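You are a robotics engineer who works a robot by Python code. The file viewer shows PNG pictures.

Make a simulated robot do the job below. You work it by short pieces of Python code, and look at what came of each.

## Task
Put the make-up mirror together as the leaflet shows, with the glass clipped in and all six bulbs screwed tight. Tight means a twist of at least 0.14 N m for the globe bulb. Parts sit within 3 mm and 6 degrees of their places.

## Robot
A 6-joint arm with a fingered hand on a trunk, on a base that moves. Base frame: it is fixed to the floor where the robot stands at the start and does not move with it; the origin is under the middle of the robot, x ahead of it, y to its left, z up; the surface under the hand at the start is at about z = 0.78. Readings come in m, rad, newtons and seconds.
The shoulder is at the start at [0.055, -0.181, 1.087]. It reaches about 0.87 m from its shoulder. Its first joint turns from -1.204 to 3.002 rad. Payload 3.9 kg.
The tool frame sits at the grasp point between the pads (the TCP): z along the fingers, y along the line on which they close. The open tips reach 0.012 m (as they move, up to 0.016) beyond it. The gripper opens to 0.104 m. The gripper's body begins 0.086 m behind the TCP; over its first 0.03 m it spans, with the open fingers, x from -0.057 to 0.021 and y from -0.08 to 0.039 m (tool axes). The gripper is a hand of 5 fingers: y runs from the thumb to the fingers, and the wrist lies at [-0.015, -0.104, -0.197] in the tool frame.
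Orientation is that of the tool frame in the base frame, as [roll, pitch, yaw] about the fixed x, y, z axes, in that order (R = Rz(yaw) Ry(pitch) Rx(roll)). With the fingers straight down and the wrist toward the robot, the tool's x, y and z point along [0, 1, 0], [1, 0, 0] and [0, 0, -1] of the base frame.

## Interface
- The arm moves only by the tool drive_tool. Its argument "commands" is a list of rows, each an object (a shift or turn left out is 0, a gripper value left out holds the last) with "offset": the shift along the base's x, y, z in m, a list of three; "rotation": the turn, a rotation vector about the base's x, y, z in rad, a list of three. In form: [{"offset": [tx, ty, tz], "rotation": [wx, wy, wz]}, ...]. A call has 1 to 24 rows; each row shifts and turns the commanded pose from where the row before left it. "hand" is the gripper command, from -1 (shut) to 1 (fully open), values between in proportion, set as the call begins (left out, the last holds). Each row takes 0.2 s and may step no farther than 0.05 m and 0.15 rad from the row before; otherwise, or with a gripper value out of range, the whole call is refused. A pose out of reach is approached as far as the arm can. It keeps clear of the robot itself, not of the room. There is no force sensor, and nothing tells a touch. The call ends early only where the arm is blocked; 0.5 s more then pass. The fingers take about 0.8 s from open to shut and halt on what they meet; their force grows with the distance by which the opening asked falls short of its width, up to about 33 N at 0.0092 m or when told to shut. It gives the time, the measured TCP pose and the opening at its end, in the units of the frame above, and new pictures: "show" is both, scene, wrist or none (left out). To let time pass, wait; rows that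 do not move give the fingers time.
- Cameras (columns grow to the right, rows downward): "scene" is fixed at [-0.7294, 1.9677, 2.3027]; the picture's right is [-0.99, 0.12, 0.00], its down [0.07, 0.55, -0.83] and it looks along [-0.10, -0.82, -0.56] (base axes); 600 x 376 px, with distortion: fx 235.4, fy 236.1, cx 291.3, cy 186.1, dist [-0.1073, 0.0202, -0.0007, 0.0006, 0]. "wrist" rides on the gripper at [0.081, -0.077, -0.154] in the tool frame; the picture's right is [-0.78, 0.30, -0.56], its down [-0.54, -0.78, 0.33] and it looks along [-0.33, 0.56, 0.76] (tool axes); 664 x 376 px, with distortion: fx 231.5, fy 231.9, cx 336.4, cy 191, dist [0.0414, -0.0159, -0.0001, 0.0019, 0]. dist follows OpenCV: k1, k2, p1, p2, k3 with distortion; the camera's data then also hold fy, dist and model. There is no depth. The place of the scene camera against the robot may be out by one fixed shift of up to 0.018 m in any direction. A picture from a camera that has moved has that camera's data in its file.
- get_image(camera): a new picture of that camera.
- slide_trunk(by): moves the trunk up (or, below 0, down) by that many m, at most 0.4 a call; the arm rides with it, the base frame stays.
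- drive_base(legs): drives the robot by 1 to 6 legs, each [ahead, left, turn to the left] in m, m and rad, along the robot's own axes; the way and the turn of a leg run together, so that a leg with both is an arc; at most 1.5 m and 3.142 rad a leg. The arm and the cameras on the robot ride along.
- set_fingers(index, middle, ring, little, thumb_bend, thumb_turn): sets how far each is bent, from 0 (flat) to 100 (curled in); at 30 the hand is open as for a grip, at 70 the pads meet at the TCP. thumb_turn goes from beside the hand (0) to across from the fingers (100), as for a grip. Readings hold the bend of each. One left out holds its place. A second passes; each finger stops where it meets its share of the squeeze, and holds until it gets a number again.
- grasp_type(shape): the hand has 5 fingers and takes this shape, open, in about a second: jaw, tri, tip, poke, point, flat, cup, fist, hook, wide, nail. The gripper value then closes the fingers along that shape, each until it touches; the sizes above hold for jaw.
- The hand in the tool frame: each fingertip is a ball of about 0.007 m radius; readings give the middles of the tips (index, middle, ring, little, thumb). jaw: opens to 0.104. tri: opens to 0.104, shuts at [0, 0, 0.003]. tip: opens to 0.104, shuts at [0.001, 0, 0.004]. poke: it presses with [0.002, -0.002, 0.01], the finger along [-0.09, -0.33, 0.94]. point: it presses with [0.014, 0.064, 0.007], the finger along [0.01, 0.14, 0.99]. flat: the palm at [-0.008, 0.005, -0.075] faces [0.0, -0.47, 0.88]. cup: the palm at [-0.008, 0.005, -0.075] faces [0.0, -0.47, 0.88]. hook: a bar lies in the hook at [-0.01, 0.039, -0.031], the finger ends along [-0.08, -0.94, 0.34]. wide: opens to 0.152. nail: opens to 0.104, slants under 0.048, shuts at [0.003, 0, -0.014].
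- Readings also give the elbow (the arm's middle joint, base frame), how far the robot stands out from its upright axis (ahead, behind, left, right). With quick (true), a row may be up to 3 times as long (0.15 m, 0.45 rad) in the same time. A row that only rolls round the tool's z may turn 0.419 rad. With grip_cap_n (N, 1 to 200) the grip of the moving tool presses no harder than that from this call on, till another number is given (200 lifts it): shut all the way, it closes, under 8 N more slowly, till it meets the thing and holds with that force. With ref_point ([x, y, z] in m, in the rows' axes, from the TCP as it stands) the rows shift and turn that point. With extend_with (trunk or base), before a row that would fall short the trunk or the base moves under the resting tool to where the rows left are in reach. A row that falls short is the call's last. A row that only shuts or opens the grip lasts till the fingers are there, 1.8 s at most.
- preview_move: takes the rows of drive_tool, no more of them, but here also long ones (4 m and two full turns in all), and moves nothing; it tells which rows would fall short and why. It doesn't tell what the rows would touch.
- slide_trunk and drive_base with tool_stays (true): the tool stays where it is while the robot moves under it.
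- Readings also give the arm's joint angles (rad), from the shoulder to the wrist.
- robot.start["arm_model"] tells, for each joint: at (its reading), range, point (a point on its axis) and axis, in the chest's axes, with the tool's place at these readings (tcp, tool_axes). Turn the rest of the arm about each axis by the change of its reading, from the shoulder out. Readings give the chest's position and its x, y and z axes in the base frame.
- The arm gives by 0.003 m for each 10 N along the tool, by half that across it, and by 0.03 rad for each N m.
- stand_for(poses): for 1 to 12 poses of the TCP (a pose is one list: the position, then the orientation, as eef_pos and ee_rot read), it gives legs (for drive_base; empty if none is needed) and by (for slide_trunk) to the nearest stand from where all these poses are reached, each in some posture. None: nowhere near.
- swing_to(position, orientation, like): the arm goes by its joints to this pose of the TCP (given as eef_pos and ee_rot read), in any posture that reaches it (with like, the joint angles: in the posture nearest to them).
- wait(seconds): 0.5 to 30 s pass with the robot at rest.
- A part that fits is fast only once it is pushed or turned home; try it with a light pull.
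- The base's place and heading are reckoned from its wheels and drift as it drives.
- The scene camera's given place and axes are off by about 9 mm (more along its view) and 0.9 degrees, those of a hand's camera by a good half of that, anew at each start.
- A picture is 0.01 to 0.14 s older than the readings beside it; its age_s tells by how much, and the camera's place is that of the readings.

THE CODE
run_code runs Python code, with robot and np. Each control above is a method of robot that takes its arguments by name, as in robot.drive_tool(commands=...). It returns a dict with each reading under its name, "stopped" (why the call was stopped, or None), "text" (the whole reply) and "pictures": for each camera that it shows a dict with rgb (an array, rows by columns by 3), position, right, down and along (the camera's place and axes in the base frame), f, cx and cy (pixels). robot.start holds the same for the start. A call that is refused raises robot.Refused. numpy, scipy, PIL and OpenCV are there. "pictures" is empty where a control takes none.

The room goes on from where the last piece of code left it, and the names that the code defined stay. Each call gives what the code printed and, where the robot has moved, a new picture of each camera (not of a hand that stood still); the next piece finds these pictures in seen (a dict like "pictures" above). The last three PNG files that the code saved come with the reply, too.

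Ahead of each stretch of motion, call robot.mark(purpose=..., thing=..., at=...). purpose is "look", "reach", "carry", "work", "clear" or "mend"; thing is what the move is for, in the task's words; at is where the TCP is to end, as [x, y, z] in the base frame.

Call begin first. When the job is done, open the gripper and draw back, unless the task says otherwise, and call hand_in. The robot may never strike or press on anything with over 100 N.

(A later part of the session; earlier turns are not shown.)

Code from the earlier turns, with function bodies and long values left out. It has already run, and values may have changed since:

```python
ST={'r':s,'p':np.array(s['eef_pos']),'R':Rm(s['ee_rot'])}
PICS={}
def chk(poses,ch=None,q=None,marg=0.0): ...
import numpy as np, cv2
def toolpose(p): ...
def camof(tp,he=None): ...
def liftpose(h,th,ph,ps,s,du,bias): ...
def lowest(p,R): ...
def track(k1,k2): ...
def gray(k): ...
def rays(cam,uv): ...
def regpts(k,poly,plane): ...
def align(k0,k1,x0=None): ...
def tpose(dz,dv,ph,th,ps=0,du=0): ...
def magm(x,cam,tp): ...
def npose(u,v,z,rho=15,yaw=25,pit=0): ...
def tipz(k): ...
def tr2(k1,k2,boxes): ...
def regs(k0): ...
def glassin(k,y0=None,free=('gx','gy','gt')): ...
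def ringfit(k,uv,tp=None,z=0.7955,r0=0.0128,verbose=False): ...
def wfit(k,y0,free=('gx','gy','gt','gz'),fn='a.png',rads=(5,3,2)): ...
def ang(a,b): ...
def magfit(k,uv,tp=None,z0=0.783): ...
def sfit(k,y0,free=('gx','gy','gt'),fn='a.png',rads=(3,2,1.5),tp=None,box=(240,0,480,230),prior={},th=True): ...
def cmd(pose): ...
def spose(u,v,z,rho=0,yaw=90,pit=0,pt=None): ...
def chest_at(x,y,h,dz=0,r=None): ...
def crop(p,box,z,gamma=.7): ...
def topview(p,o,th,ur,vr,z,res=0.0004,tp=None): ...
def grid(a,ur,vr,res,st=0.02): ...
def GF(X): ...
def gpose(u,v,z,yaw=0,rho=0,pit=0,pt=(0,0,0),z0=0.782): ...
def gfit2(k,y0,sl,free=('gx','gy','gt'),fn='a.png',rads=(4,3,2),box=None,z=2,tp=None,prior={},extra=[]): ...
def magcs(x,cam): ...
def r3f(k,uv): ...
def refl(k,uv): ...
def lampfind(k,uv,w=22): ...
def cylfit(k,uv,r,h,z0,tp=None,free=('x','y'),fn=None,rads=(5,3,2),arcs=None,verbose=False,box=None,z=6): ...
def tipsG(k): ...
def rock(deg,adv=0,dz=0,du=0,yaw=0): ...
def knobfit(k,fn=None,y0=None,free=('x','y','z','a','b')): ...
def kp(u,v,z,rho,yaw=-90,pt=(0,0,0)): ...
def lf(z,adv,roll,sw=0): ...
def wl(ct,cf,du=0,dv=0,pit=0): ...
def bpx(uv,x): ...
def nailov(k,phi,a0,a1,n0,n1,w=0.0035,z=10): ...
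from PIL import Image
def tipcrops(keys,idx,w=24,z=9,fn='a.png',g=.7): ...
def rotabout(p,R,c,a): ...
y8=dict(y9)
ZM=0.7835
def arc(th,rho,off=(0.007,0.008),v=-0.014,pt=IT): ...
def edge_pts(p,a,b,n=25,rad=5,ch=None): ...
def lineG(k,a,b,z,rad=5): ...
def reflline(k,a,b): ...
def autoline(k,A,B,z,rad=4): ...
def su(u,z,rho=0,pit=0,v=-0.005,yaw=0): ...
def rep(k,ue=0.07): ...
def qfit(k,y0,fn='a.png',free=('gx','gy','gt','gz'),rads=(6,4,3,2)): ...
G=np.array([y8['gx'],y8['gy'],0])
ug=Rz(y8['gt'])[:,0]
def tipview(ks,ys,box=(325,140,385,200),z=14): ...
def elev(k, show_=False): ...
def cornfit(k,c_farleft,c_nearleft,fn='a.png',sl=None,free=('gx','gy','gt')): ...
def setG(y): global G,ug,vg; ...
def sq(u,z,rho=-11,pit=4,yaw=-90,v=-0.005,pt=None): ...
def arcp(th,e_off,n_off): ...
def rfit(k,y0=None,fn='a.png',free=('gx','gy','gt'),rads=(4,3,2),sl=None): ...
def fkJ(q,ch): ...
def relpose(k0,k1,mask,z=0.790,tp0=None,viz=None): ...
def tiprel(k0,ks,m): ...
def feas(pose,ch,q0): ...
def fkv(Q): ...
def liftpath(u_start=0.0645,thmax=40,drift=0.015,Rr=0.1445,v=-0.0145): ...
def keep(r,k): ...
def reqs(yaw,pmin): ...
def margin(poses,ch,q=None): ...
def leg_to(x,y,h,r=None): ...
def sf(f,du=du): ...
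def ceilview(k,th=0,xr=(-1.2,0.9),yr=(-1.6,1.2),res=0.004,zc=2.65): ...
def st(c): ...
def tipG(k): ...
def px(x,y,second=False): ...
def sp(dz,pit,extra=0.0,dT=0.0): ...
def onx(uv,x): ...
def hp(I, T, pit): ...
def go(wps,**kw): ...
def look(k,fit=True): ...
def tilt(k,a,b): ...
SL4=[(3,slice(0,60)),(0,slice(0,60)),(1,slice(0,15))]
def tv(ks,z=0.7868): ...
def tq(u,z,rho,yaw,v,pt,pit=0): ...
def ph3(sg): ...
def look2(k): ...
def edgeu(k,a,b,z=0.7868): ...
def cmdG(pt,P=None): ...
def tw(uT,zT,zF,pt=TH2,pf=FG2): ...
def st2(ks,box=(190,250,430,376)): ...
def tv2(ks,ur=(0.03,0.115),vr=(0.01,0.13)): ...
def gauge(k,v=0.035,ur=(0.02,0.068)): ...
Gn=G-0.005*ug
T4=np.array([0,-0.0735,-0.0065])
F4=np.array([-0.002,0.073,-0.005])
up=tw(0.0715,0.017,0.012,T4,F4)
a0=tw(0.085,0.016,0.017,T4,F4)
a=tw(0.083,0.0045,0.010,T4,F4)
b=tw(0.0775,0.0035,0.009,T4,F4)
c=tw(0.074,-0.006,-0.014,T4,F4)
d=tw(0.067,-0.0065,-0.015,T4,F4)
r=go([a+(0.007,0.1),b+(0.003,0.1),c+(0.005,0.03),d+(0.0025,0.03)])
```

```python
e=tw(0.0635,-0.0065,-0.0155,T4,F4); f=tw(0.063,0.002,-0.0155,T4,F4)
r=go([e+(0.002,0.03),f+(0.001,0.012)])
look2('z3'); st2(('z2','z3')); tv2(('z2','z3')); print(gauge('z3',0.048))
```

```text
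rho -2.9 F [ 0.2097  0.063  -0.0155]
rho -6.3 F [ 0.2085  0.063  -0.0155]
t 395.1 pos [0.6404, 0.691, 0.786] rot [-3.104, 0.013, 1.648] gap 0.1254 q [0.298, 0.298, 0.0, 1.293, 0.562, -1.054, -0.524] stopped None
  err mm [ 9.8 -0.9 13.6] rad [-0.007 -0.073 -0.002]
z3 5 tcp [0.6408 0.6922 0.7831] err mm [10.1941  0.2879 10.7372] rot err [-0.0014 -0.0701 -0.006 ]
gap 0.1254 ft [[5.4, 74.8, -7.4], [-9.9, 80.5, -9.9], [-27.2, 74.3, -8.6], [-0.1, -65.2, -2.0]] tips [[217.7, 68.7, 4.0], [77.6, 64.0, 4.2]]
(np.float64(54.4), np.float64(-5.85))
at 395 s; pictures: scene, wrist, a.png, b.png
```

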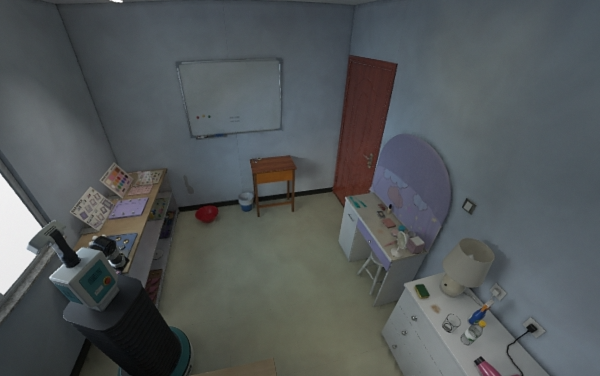

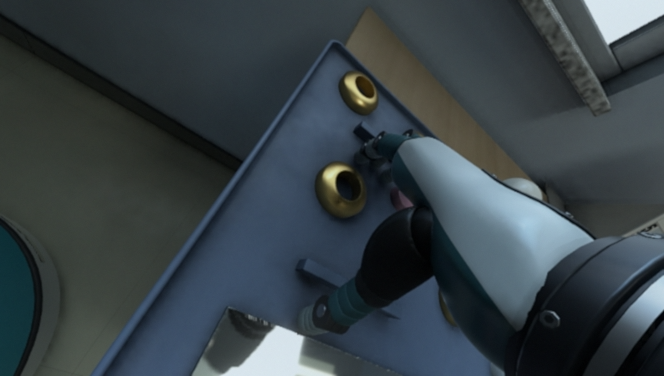

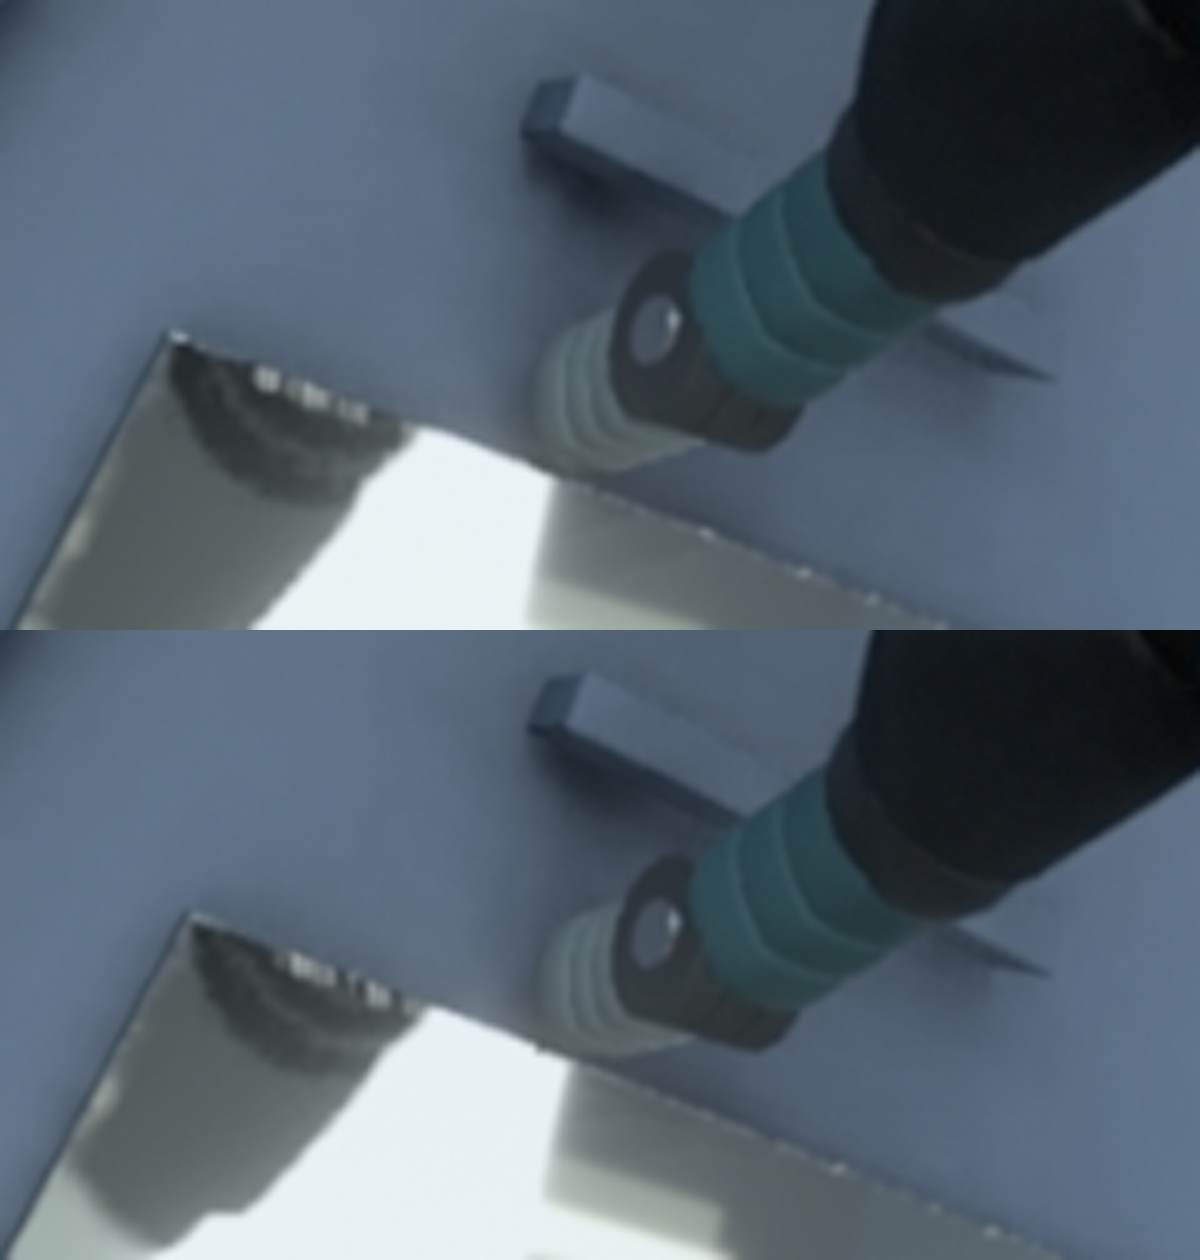

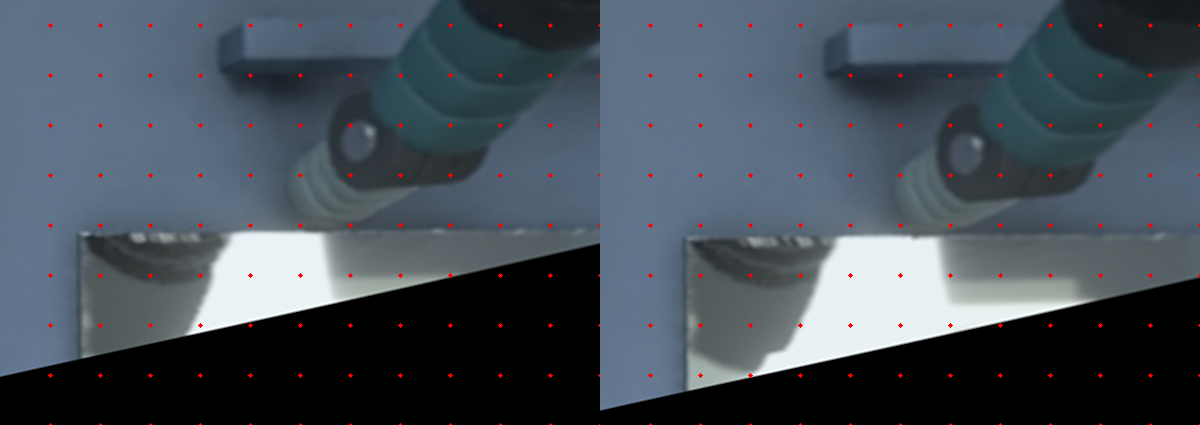

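```python
f=tw(0.0635,0.0075,-0.0155,T4,F4)
r=go([f+(0.001,0.012)])
look2('z4'); st2(('z3','z4')); tv2(('z3','z4')); print(gauge('z4',0.048))
```

```text
rho -8.4 F [ 0.2082  0.063  -0.0155]
t 396.1 pos [0.6386, 0.6907, 0.7875] rot [-3.06, 0.013, 1.653] gap 0.1338 q [0.319, 0.29, 0.0, 1.285, 0.531, -1.101, -0.515] stopped None
  err mm [ 8.1 -1.2 12.3] rad [-0.008 -0.067  0.003]
z4 5 tcp [0.6385 0.6933 0.7865] err mm [ 8.0776  1.3815 11.3722] rot err [-0.0033 -0.0662 -0.0005]
gap 0.1338 ft [[5.4, 74.8, -7.4], [-9.7, 81.7, -9.5], [-27.2, 74.3, -8.6], [-0.3, -72.9, -5.9]] tips [[215.7, 70.3, 4.3], [68.4, 64.8, 14.9]]
(np.float64(57.2), np.float64(-6.05))
at 396 s; pictures: scene, wrist, a.png, b.png
```

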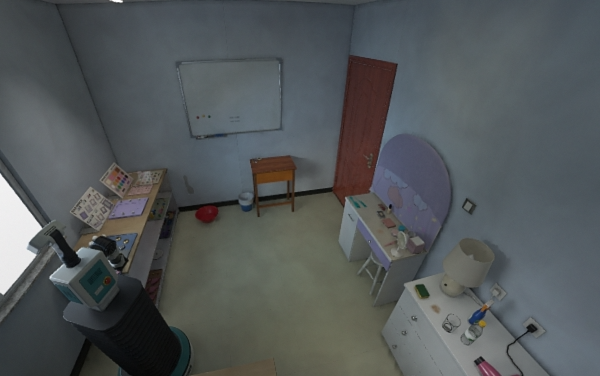

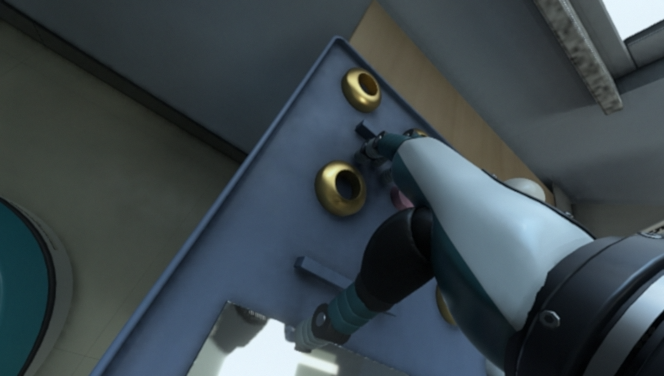

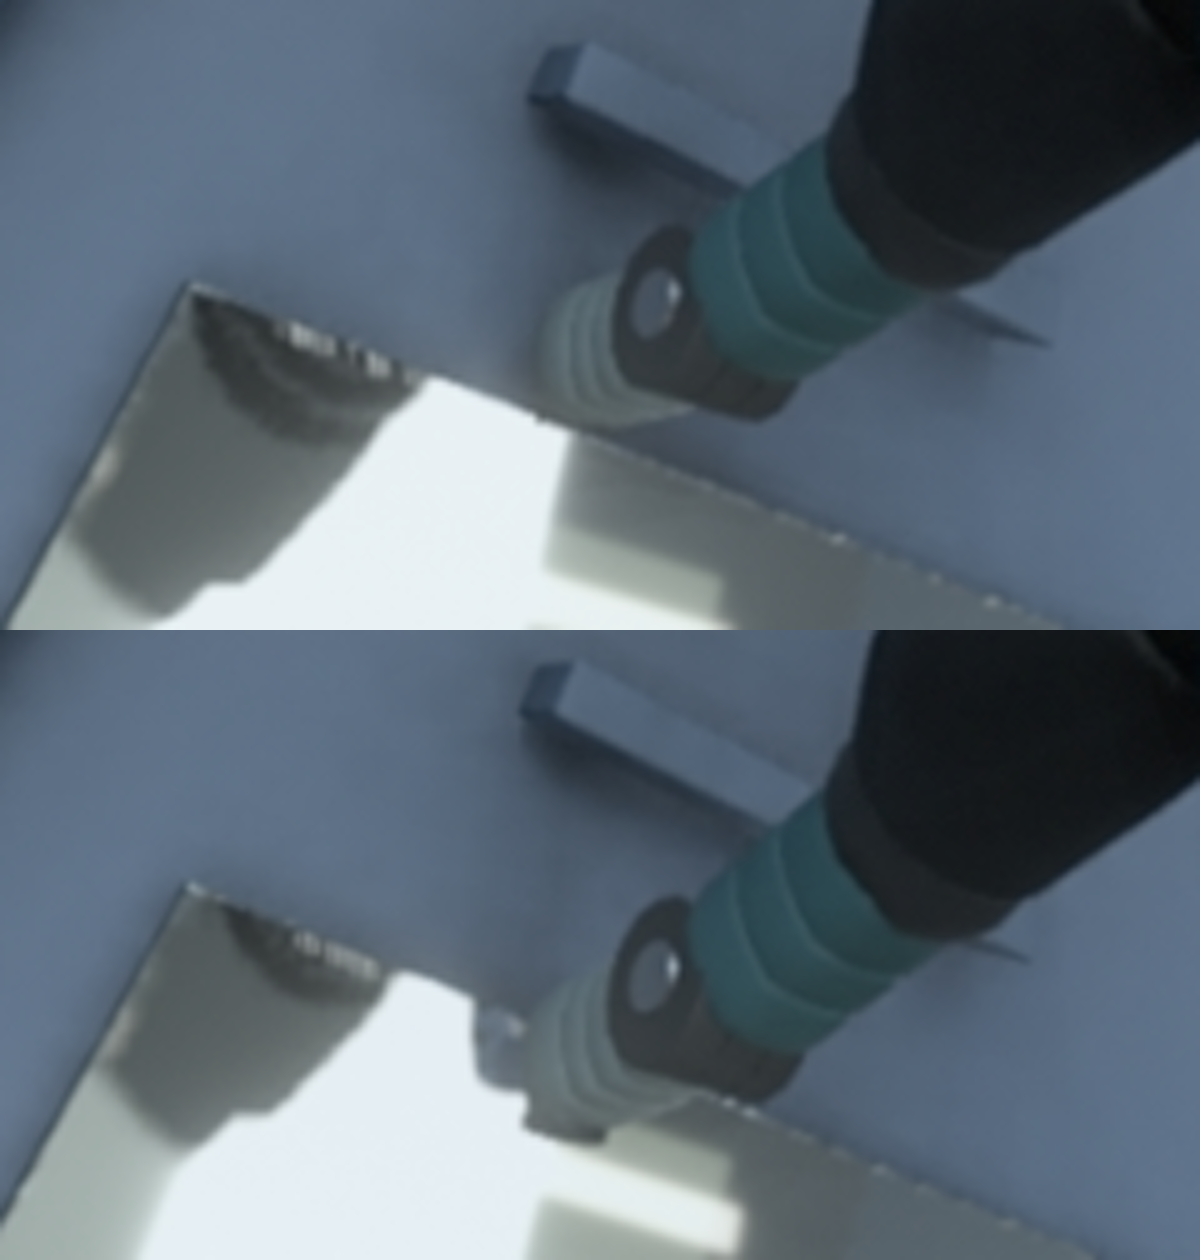

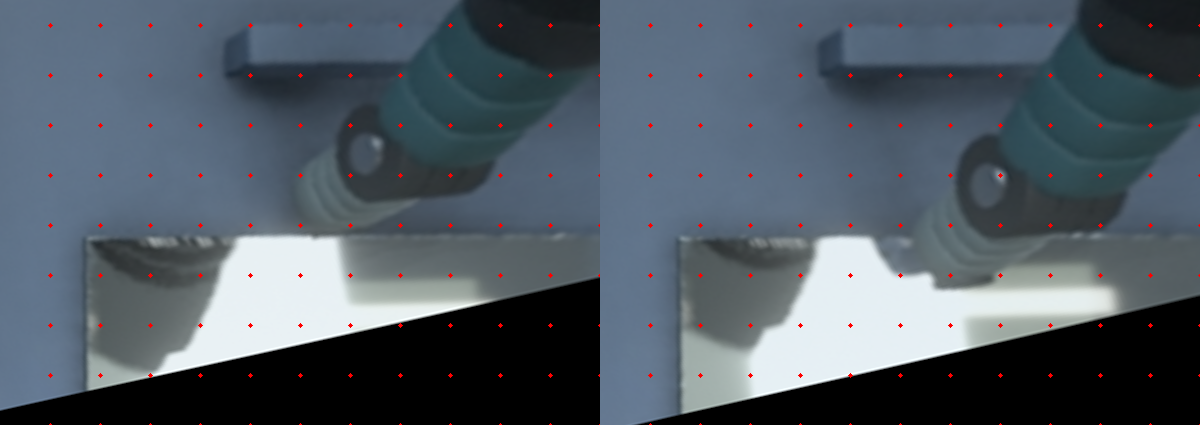

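```python
Gn=G-0.002*ug; setG(dict(gx=Gn[0],gy=Gn[1],gt=y8['gt']))
up=tw(0.068,0.036,0.034,T4,F4)
robot.mark(purpose='mend',thing='glass',at=[float(x) for x in up[0]])
r=go([up+(0.02,0.1)]); print(r['fingertips'])
r=robot.set_fingers(middle=95,ring=95,little=95); ST['r']=r; print(r['bend'],r['fingertips'])
```

```text
rho -0.2 F [0.2145 0.063  0.034 ]
t 397.0 pos [0.6359, 0.6927, 0.8136] rot [-3.138, 0.0, 1.65] gap 0.1303 q [0.248, 0.339, 0.0, 1.44, 0.6, -1.103, -0.464] stopped None
  err mm [ 1.2  0.4 -0.5] rad [-0.     0.    -0.001]
[[0.0058, 0.0717, -0.0078], [-0.011, 0.0731, -0.0044], [-0.0272, 0.0743, -0.0086], [-0.0495, 0.0702, -0.0295], [-0.0005, -0.0742, -0.0061]]
[23.0, 72.0, 72.0, 61.0, 0.0, 100.0] [[0.0058, 0.0717, -0.0078], [-0.0111, 0.0122, -0.0097], [-0.0285, 0.0079, -0.0067], [-0.0445, 0.0183, -0.0098], [0.0, -0.0734, -0.0058]]
at 398 s; pictures: scene, wrist
```

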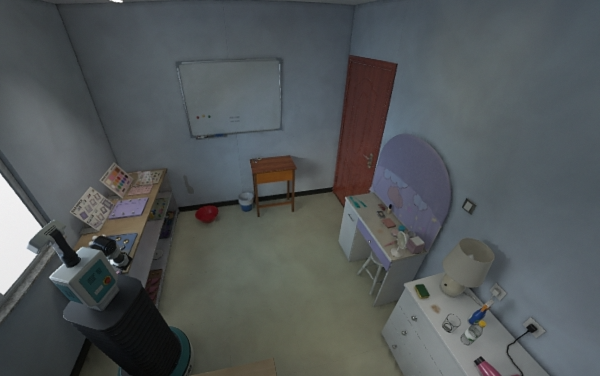

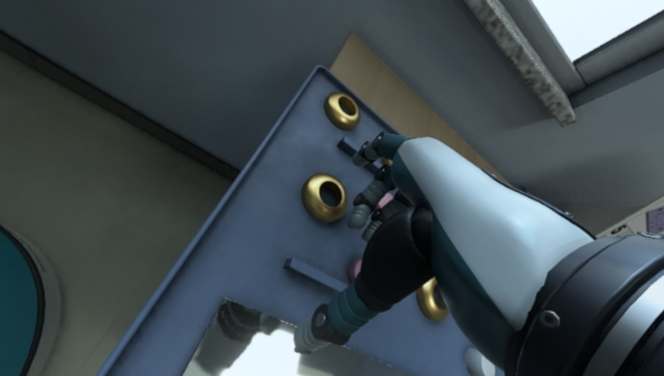

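```python
IU=np.array([0.006,0.0717,-0.0058]); TU=np.array([0,-0.0737,-0.006]); VI=-0.008
hv,x,t=hp((0.083,VI,0.020),(0.050,0.022),-3); print(x,t)
chk([hv,hp((0.062,VI,-0.015),(0.05,-0.008),-5)[0],hp((0.06,VI,0.012),(0.054,-0.008),-33)[0],sq(*arcp(18,0,0),10,-33,-90,VI)])
robot.mark(purpose='mend',thing='glass',at=[float(x) for x in hv[0]])
mid=sq(0.075,0.032,0,-2,-65,0.063,(0,0,-0.006))
r=go([mid,hv],step=0.03,rstep=0.13)
look('a1'); print(r['bend'],r['fingertips']); y=rfit('a1',y8,sl=SL4,fn='b.png'); print((GF([y['gx'],y['gy'],0])*1000).round(1))
```

```text
[ -0.5865 -79.2171] [0.05   0.1337 0.022 ]
[0.557 0.682 0.8  ] [ 0.11  0.1   0.    1.46 -0.47 -1.28  1.07] OK
[0.546 0.684 0.768] [ 0.15  0.09  0.    1.31 -0.51 -1.31  1.22] OK
[0.545 0.683 0.784] [ 0.44 -0.02  0.    0.76 -0.97 -1.52  1.27] OK
[0.542 0.681 0.816] [ 0.35 -0.02  0.    1.01 -0.98 -1.54  1.08] OK
t 401.1 pos [0.5568, 0.6821, 0.8009] rot [-3.133, 0.051, 0.262] gap 0.1305 q [0.113, 0.098, 0.0, 1.473, -0.482, -1.293, 1.07] stopped None
  err mm [-0.4 -0.3  0.7] rad [-0.001 -0.002 -0.006]
a1 5 tcp [0.5597 0.6832 0.7991] err mm [ 2.5808  0.8301 -1.1046] rot err [ 0.0015 -0.0068 -0.008 ]
ft [[5.8, 71.7, -7.8], [0.5, -73.7, -6.3]] tips [[82.1, -8.4, 22.4], [50.8, 133.8, 22.6]]
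[23.0, 95.0, 95.0, 93.0, 2.0, 100.0] [[0.0058, 0.0717, -0.0078], [-0.0092, -0.0119, -0.0491], [-0.0247, -0.0139, -0.0544], [-0.034, -0.0149, -0.0563], [0.0005, -0.0737, -0.0063]]
n 121 med|r| 0.317 rms 1.02
  gx=504.63(0.17) gy=616.66(0.06) gt=81.58(1.56)
[[79.1, -7.7, 19.1], [51.5, 71.8, 61.8], [36.1, 71.0, 67.9], [48.1, 134.4, 19.3]]
{'gx': 0.5046, 'gy': 0.6167, 'gt': 0.0816}
[ 2.9 -0.7  0. ]
at 401 s; pictures: scene, wrist, a.png, b.png
```

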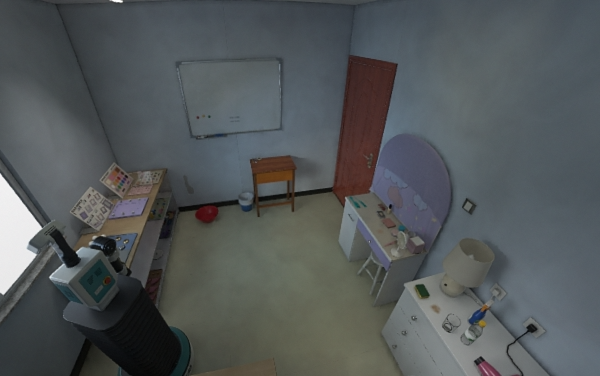

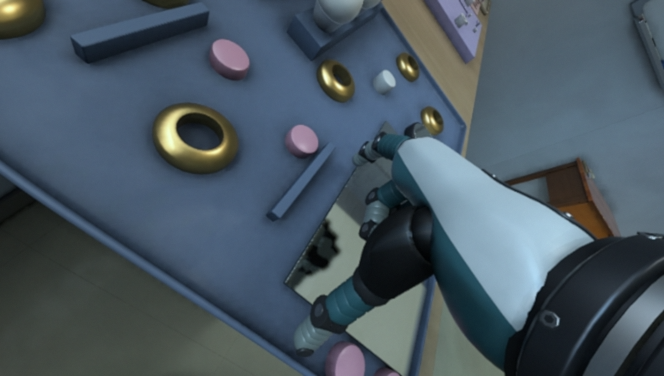

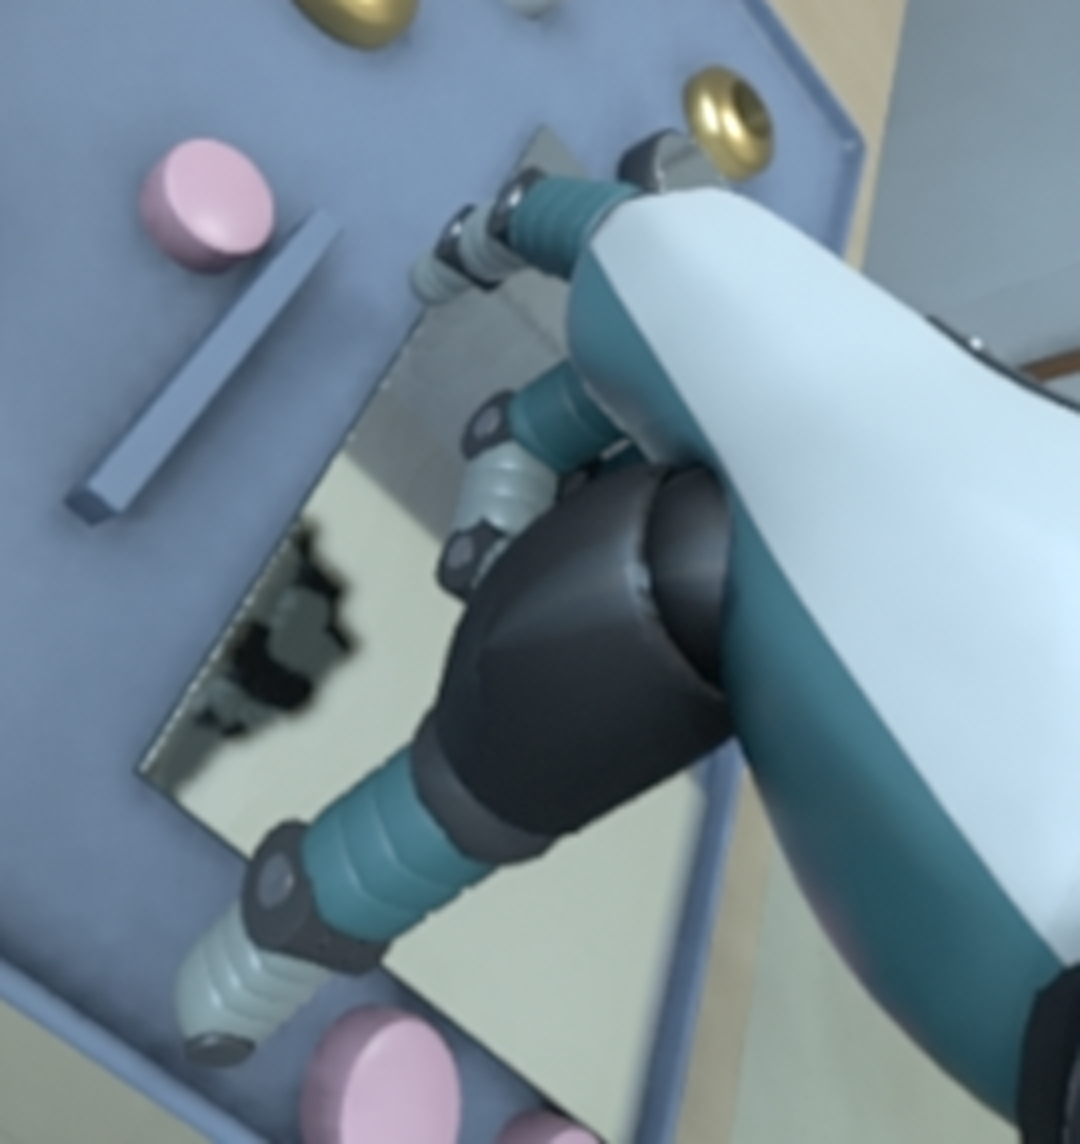

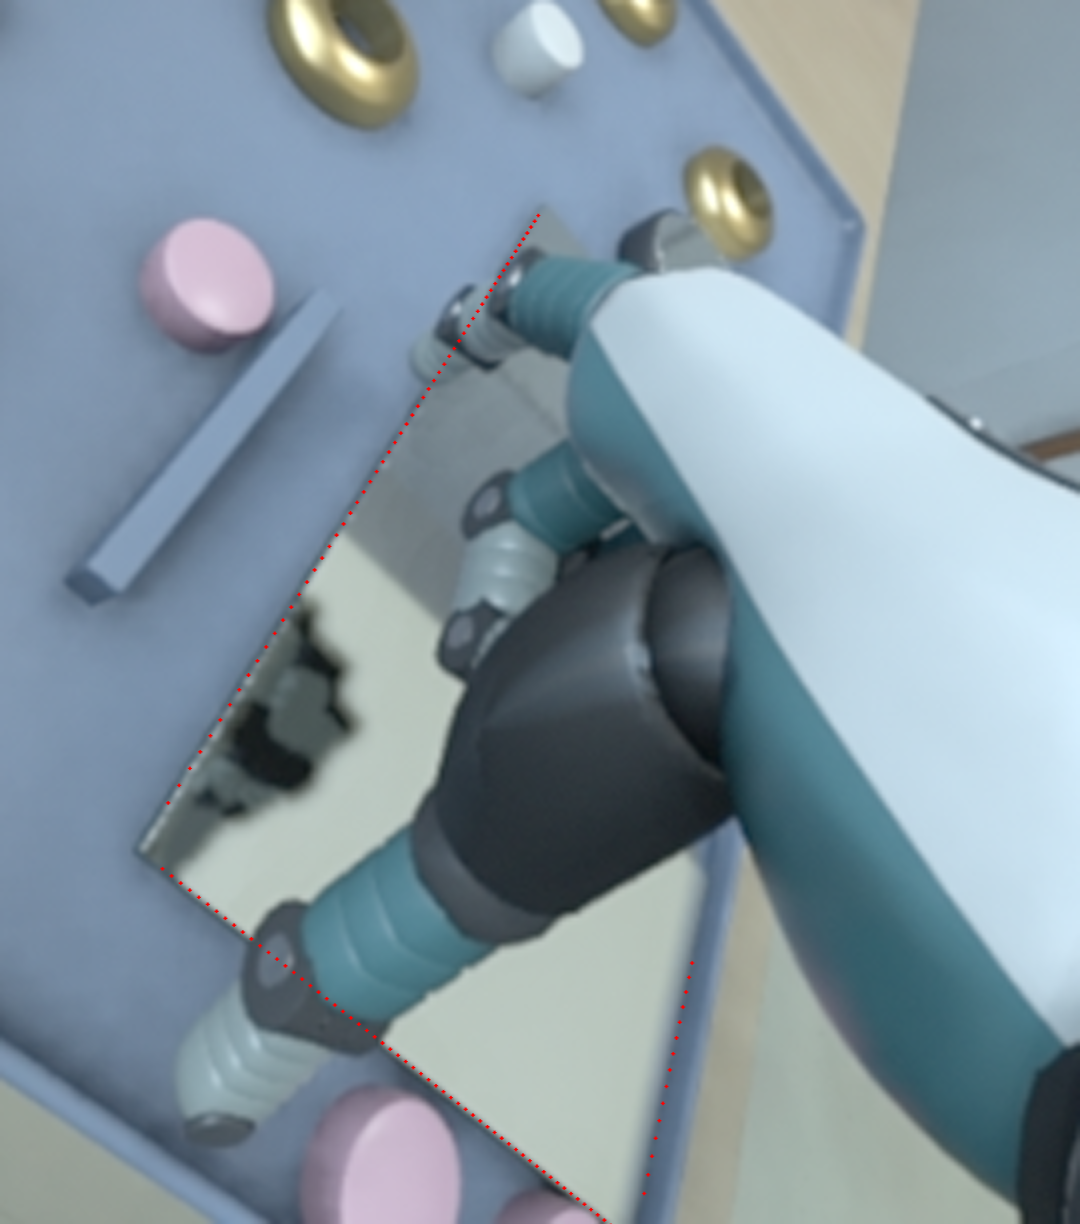

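```python
setG(dict(gx=0.5041,gy=0.6167,gt=0.081)); IU=np.array([0.006,0.0717,-0.0068]); VI=-0.0125
A0=hp((0.081,VI,0.009),(0.053,0.006),-4); A=hp((0.081,VI,-0.0025),(0.053,-0.009),-4); B=hp((0.064,VI-0.002,-0.003),(0.053,-0.009),-4); print(A[1:],B[1:])
r=go([A0[0]+(0.008,0.1),A[0]+(0.005,0.03),B[0]+(0.003,0.03)])
look('a2'); y=rfit('a2',y8,sl=SL4,fn=None); print((GF([y['gx'],y['gy'],0])*1000).round(1))
```

```text
(array([  2.4187, -81.446 ]), array([ 0.053 ,  0.1302, -0.009 ])) (array([  2.221 , -88.1975]), array([ 0.053 ,  0.1305, -0.009 ]))
t 403.4 pos [0.5585, 0.676, 0.781] rot [3.112, 0.065, 0.131] gap 0.1357 q [0.157, 0.077, 0.0, 1.326, -0.586, -1.276, 1.239] stopped None
  err mm [ 6.9 -0.6  8.2] rad [ 0.01  -0.004  0.018]
a2 5 tcp [0.5616 0.6749 0.779 ] err mm [ 9.9904 -1.739   6.2373] rot err [ 0.0102 -0.0091  0.0156]
ft [[10.3, 72.9, -6.2], [-2.9, -76.3, -8.9]] tips [[76.3, -18.8, 3.2], [55.9, 129.7, 2.3]]
n 116 med|r| 0.122 rms 0.676
  gx=506.12(0.10) gy=615.06(0.06) gt=82.04(1.40)
[[74.4, -17.0, -0.1], [53.3, 68.1, 41.4], [38.2, 70.2, 47.6], [54.2, 131.4, -1.0]]
{'gx': 0.5061, 'gy': 0.6151, 'gt': 0.082}
[ 1.9 -1.8  0. ]
at 403 s; pictures: scene, wrist, a.png
```

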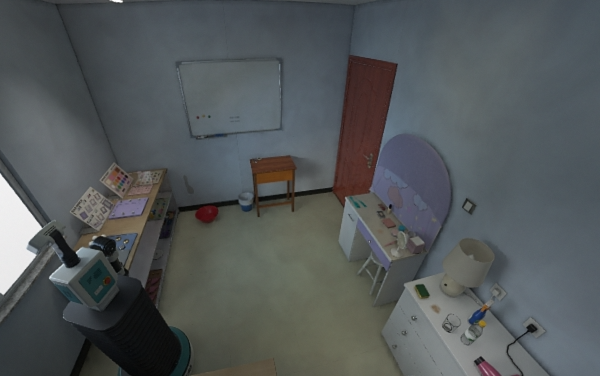

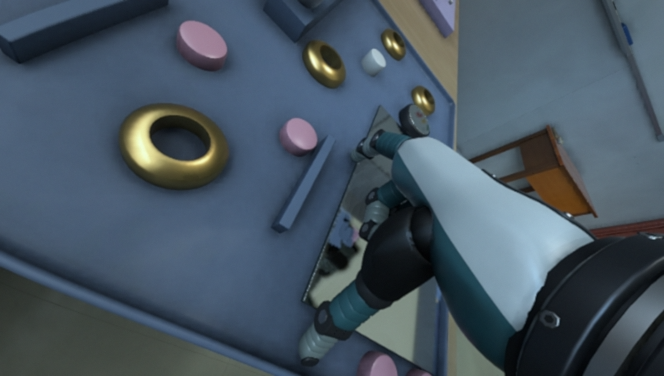

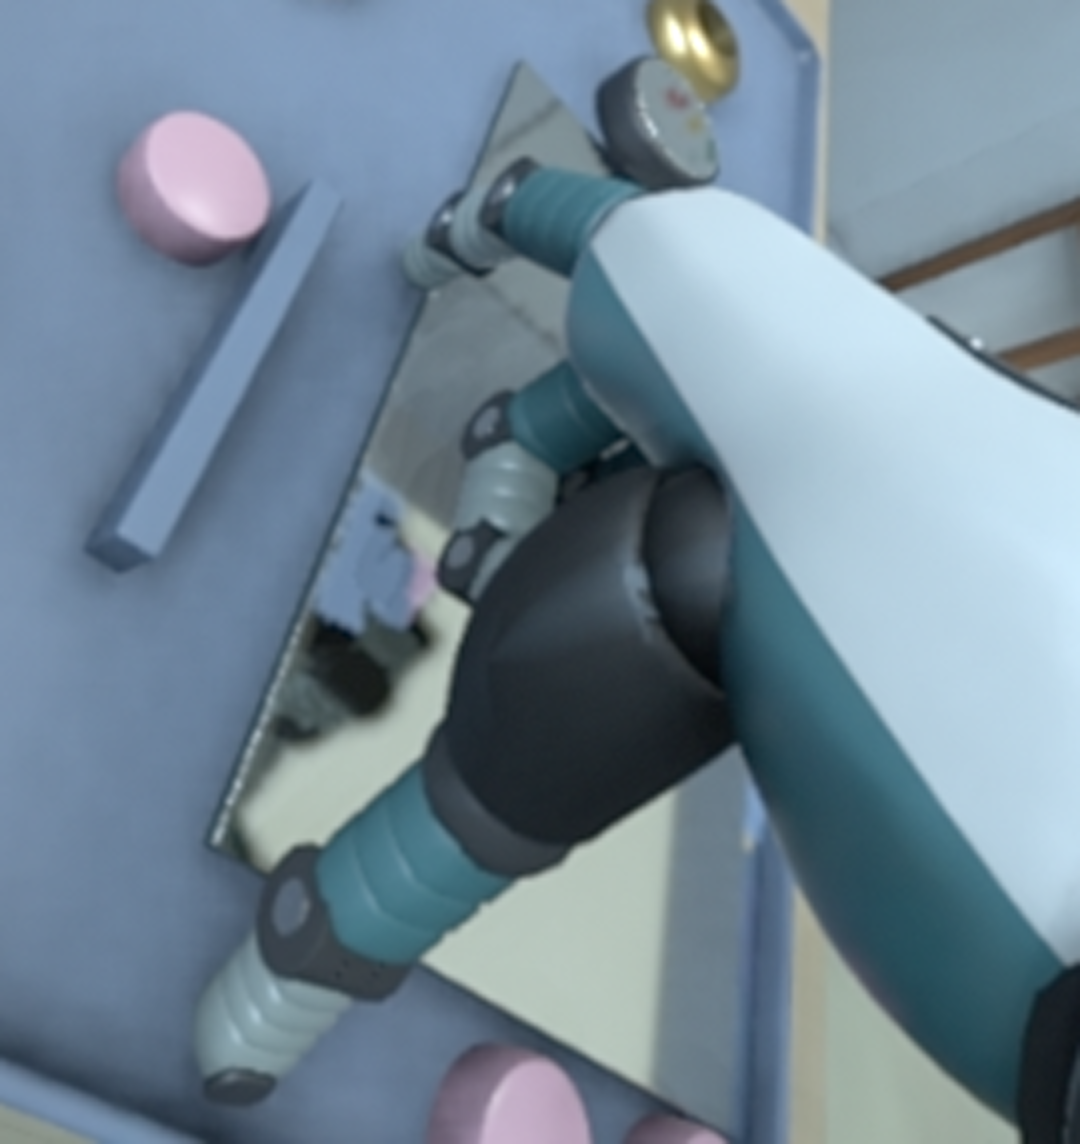

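```python
print(reflline('a2',(250+668/4,90+870/4),(250+654/4,90+1060/4)))
VI=-0.0145
C=hp((0.058,VI,-0.002),(0.050,-0.013),-4); D=hp((0.057,VI,-0.022),(0.050,-0.014),-4); print(C[1:],D[1:])
r=go([C[0]+(0.003,0.03),D[0]+(0.004,0.03)])
look('a3'); y=rfit('a3',y8,sl=SL4,fn=None); print((GF([y['gx'],y['gy'],0])*1000).round(1))
def tiltg(k,vr=(0.075,0.105),ur=(-0.06,0.06)):
    p=PICS[k]; a=topview(p,G,y8['gt'],ur,vr,0.7868,res=0.0004); us=np.arange(ur[1],ur[0],-0.0004); c=GF(camof(toolpose(p))[0])
    g=np.median(a[...,1]-a[...,2]*0.7,1); d=np.gradient(cv2.GaussianBlur(g[:,None],(1,9),2)[:,0]); i=np.argmin(d[5:-5])+5
    return round(us[i]*1000,1),round(np.degrees(np.arctan2(c[2]-0.7868,c[0]-us[i])),2)
print(tiltg('a2'),tiltg('a3'),tiltg('u1',(0.095,0.11)),tiltg('t9',(0.085,0.105)))
```

```text
(array([0.1452, 0.1413, 0.1367]), np.float64(37.05086487969853), np.float64(-178.20601251157993))
(array([  4.1999, -89.5192]), array([ 0.05  ,  0.1304, -0.013 ])) (array([ -3.3114, -89.3903]), array([ 0.05  ,  0.1306, -0.014 ]))
t 405.3 pos [0.5553, 0.6771, 0.7793] rot [-3.14, 0.043, 0.119] gap 0.1389 q [0.155, 0.096, 0.0, 1.333, -0.527, -1.279, 1.243] stopped None
  err mm [ 8.7  0.1 18.6] rad [-0.053 -0.033  0.031]
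a3 5 tcp [0.5592 0.6762 0.7788] err mm [12.6128 -0.7485 18.0781] rot err [-0.052  -0.0356  0.0293]
ft [[12.9, 77.7, -10.8], [-2.2, -75.9, -8.0]] tips [[75.9, -22.3, 5.4], [55.0, 130.6, 3.5]]
n 121 med|r| 0.232 rms 1.018
  gx=505.29(0.18) gy=614.92(0.07) gt=82.56(2.17)
[[74.8, -20.6, 2.1], [51.1, 68.2, 41.4], [35.8, 70.2, 47.4], [54.2, 132.4, 0.2]]
{'gx': 0.5053, 'gy': 0.6149, 'gt': 0.0826}
[ 1.  -1.9  0. ]
(np.float64(42.4), np.float64(53.06)) (np.float64(38.8), np.float64(53.97)) (np.float64(45.2), np.float64(36.22)) (np.float64(11.2), np.float64(39.89))
at 405 s; pictures: scene, wrist, a.png
```

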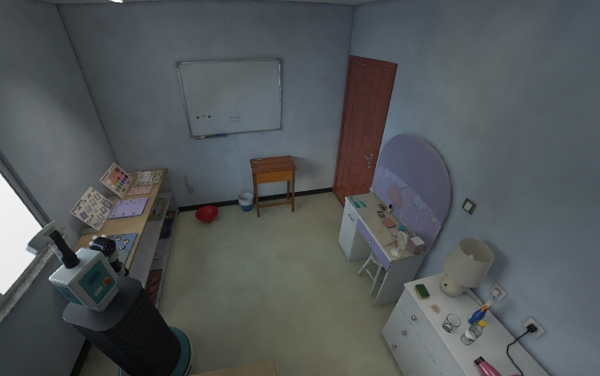

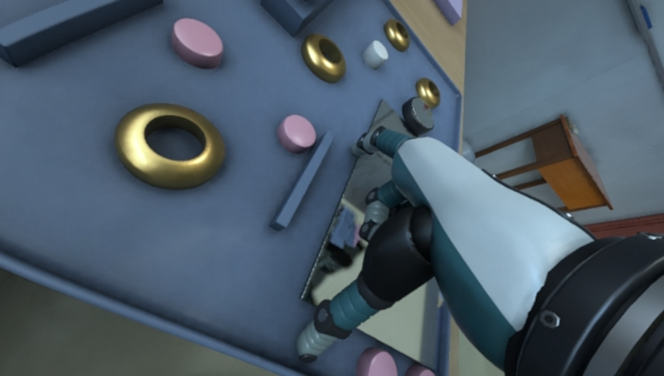

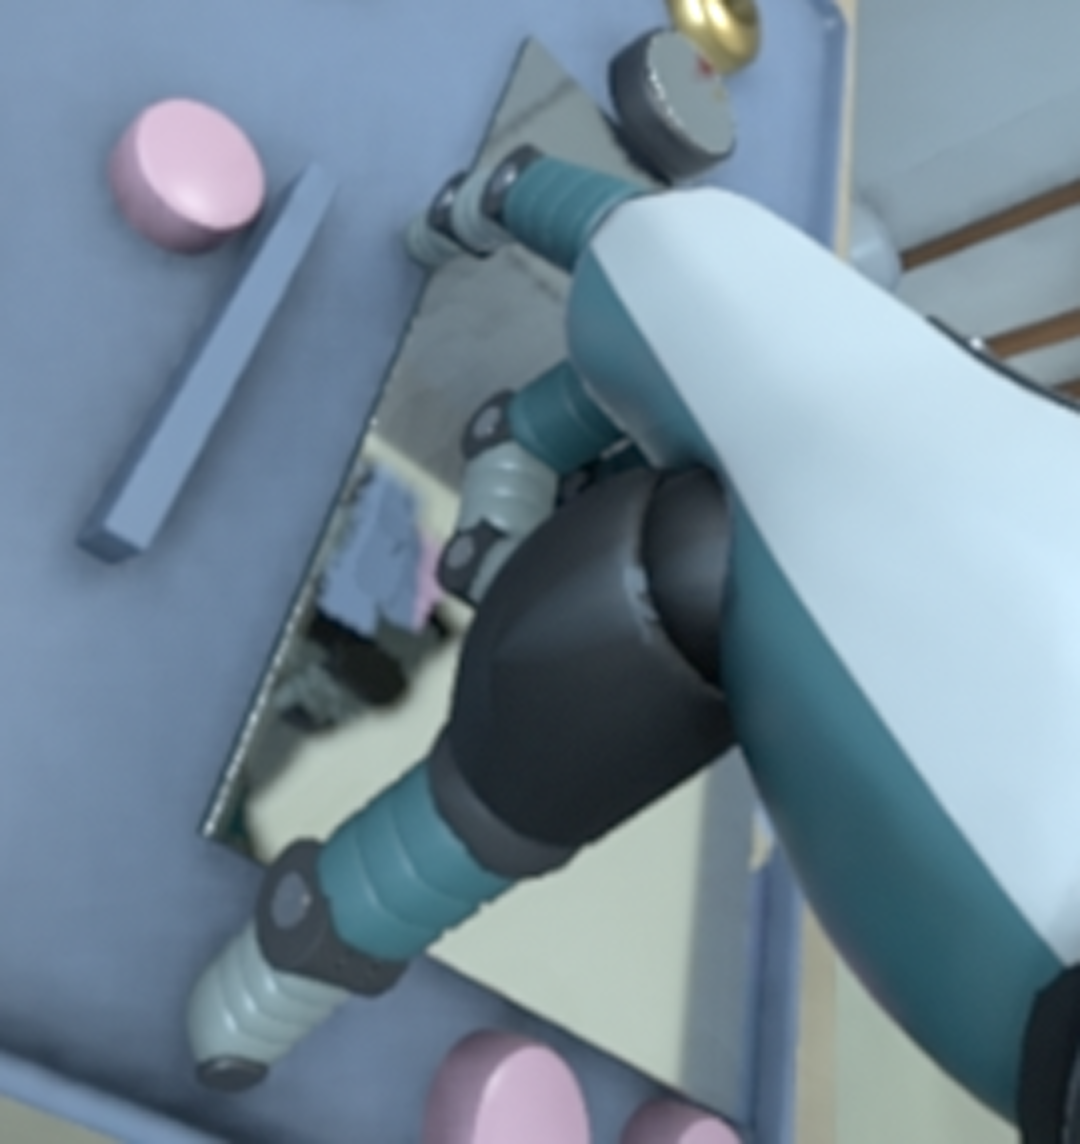

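```python
def pnp(k,k0='a2',pts=None):
    p0,p1=PICS[k0],PICS[k]; m=np.zeros((376,664),np.uint8)
    cv2.fillPoly(m,[np.array([(0,0),(410,0),(440,90),(375,95),(340,135),(300,240),(100,240),(0,200)])],255)
    return relpose(k0,k,m,z=0.791)
for k in ('a1','a3'):
    t,R=pnp(k); ft=np.array(PICS[k]['r']['fingertips']); print(k,[((GF(t+R@f)-[0,0,ZM])*1000).round(1) for f in ft[[0,4]]])
print(tipG('a2'))
def tiltg(k,vr=(0.085,0.108),ur=(-0.062,0.03)):
    p=PICS[k]; a=topview(p,G,y8['gt'],ur,vr,0.7868,res=0.0004); us=np.arange(ur[1],ur[0],-0.0004); c=GF(camof(toolpose(p))[0])
    g=np.median(a[...,1]-a[...,2]*0.7,1); d=np.gradient(cv2.GaussianBlur(g[:,None],(1,9),2)[:,0]); i=np.argmin(d[5:-5])+5
    return round(us[i]*1000,1),round(np.degrees(np.arctan2(c[2]-0.7868,c[0]-us[i])),2)
print(tiltg('a2'),tiltg('a3'))
Image.fromarray(np.hstack([crop(PICS[k],(340,125,390,175),10) for k in ('a1','a2','a3')])).save('a.png')
```

```text
n 50 med res 0.5 corr mm [ 1.51 -1.48 -0.37] [-0.0005  0.0036  0.0003]
a1 [array([81.1, -9.4, 21.9]), array([ 49.9, 132.8,  22.2])]
n 49 med res 0.15 corr mm [ 0.5  -0.21 -0.7 ] [ 0.0009 -0.0019  0.0015]
a3 [array([ 76.5, -22.5,   4.6]), array([ 55.4, 130.4,   2.9])]
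[array([ 76.3, -18.8,   3.2]), array([ 55.9, 129.7,   2.3])]
(np.float64(-34.8), np.float64(37.22)) (np.float64(-44.0), np.float64(37.24))
at 405 s; pictures: a.png
```

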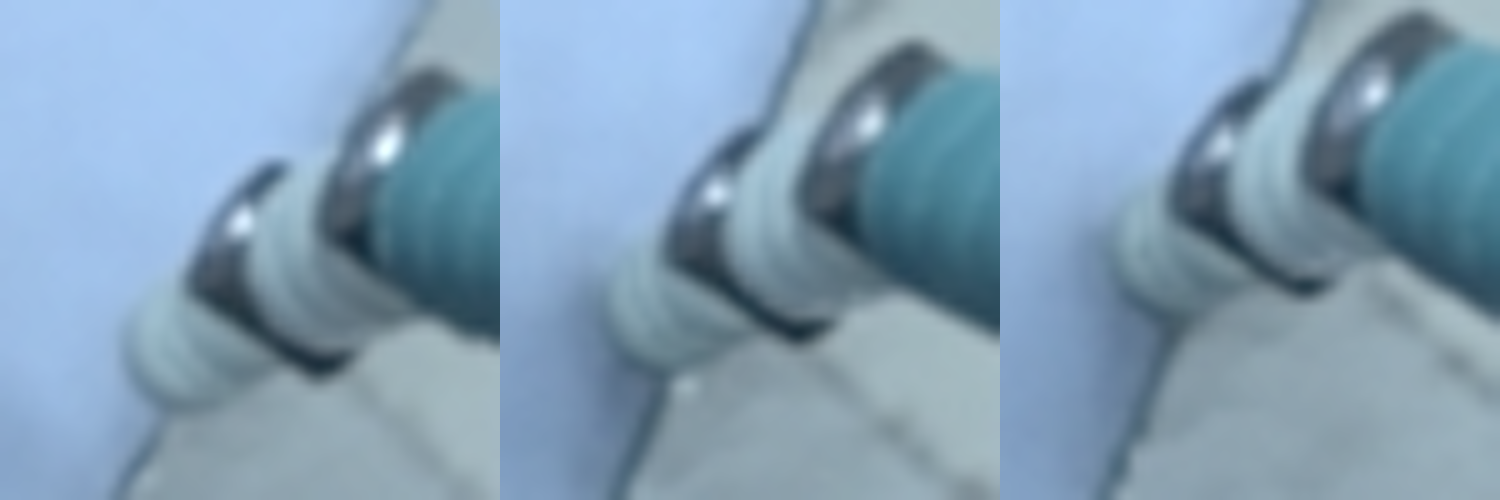

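```python
print(ST['r']['bend'])
b=ST['r']['bend'][0]
r=robot.set_fingers(index=float(b)); ST['r']=r; print(r['bend'],r['fingertips'][0],r['fingertips'][4],(np.array(r['eef_pos'])-ST['p'])*1000)
IU=np.array([0.006,0.0772,-0.010]); print(cmdG(IU),cmdG(TU))
```

```text
[18.0, 95.0, 95.0, 95.0, 1.0, 100.0]
[13.0, 95.0, 95.0, 95.0, 4.0, 100.0] [0.009, 0.0813, -0.0092] [-0.0032, -0.0762, -0.0077] [11.7442  0.5341 18.0221]
[ 0.0573 -0.0202 -0.0191] [ 0.05    0.1306 -0.014 ]
at 406 s; pictures: scene, wrist
```

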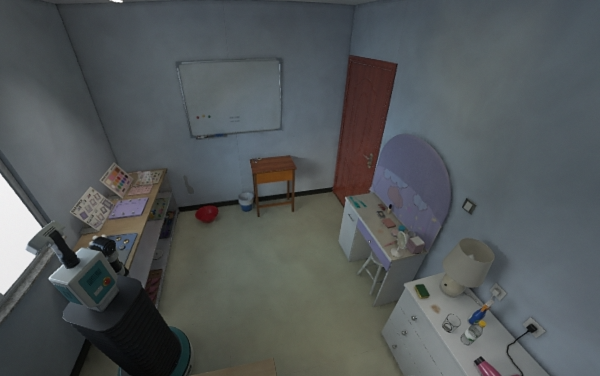

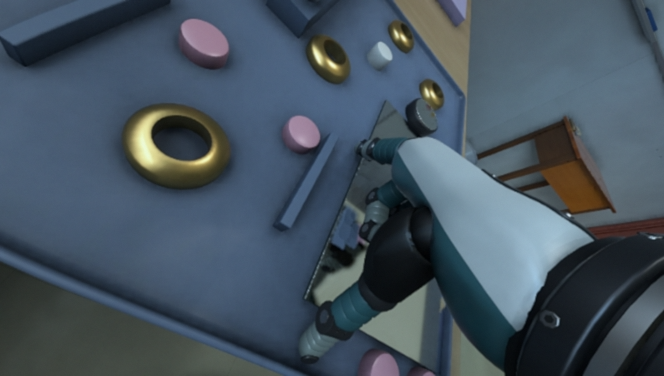

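```python
look('a4'); t,R=pnp('a4'); ft=np.array(PICS['a4']['r']['fingertips']); print([((GF(t+R@f)-[0,0,ZM])*1000).round(1) for f in ft[[0,4]]],tiltg('a4'))
y=rfit('a4',y8,sl=SL4,fn=None); print((GF([y['gx'],y['gy'],0])*1000).round(1))
Image.fromarray(np.hstack([crop(PICS[k],(340,120,410,180),8) for k in ('a3','a4','f2')])).save('b.png')
```

```text
a4 5 tcp [0.5605 0.6766 0.778 ] err mm [13.986  -0.4044 17.284 ] rot err [-0.0438 -0.0334  0.0381]
ft [[9.0, 81.3, -9.2], [-3.2, -76.2, -7.7]] tips [[74.2, -25.8, 2.4], [54.8, 131.0, 3.1]]
n 51 med res 0.16 corr mm [ 1.5   0.   -1.35] [-0.0015 -0.0043  0.0026]
[array([ 75.8, -25.8,   1.3]), array([ 56. , 130.9,   1.6])] (np.float64(-42.8), np.float64(37.22))
n 122 med|r| 0.154 rms 0.907
  gx=504.02(0.10) gy=614.58(0.06) gt=80.34(1.41)
[[74.4, -23.6, -0.9], [53.6, 68.3, 40.7], [38.4, 70.1, 46.8], [54.9, 133.1, -0.2]]
{'gx': 0.504, 'gy': 0.6146, 'gt': 0.0803}
[-0.3 -2.1  0. ]
at 406 s; pictures: a.png, b.png
```

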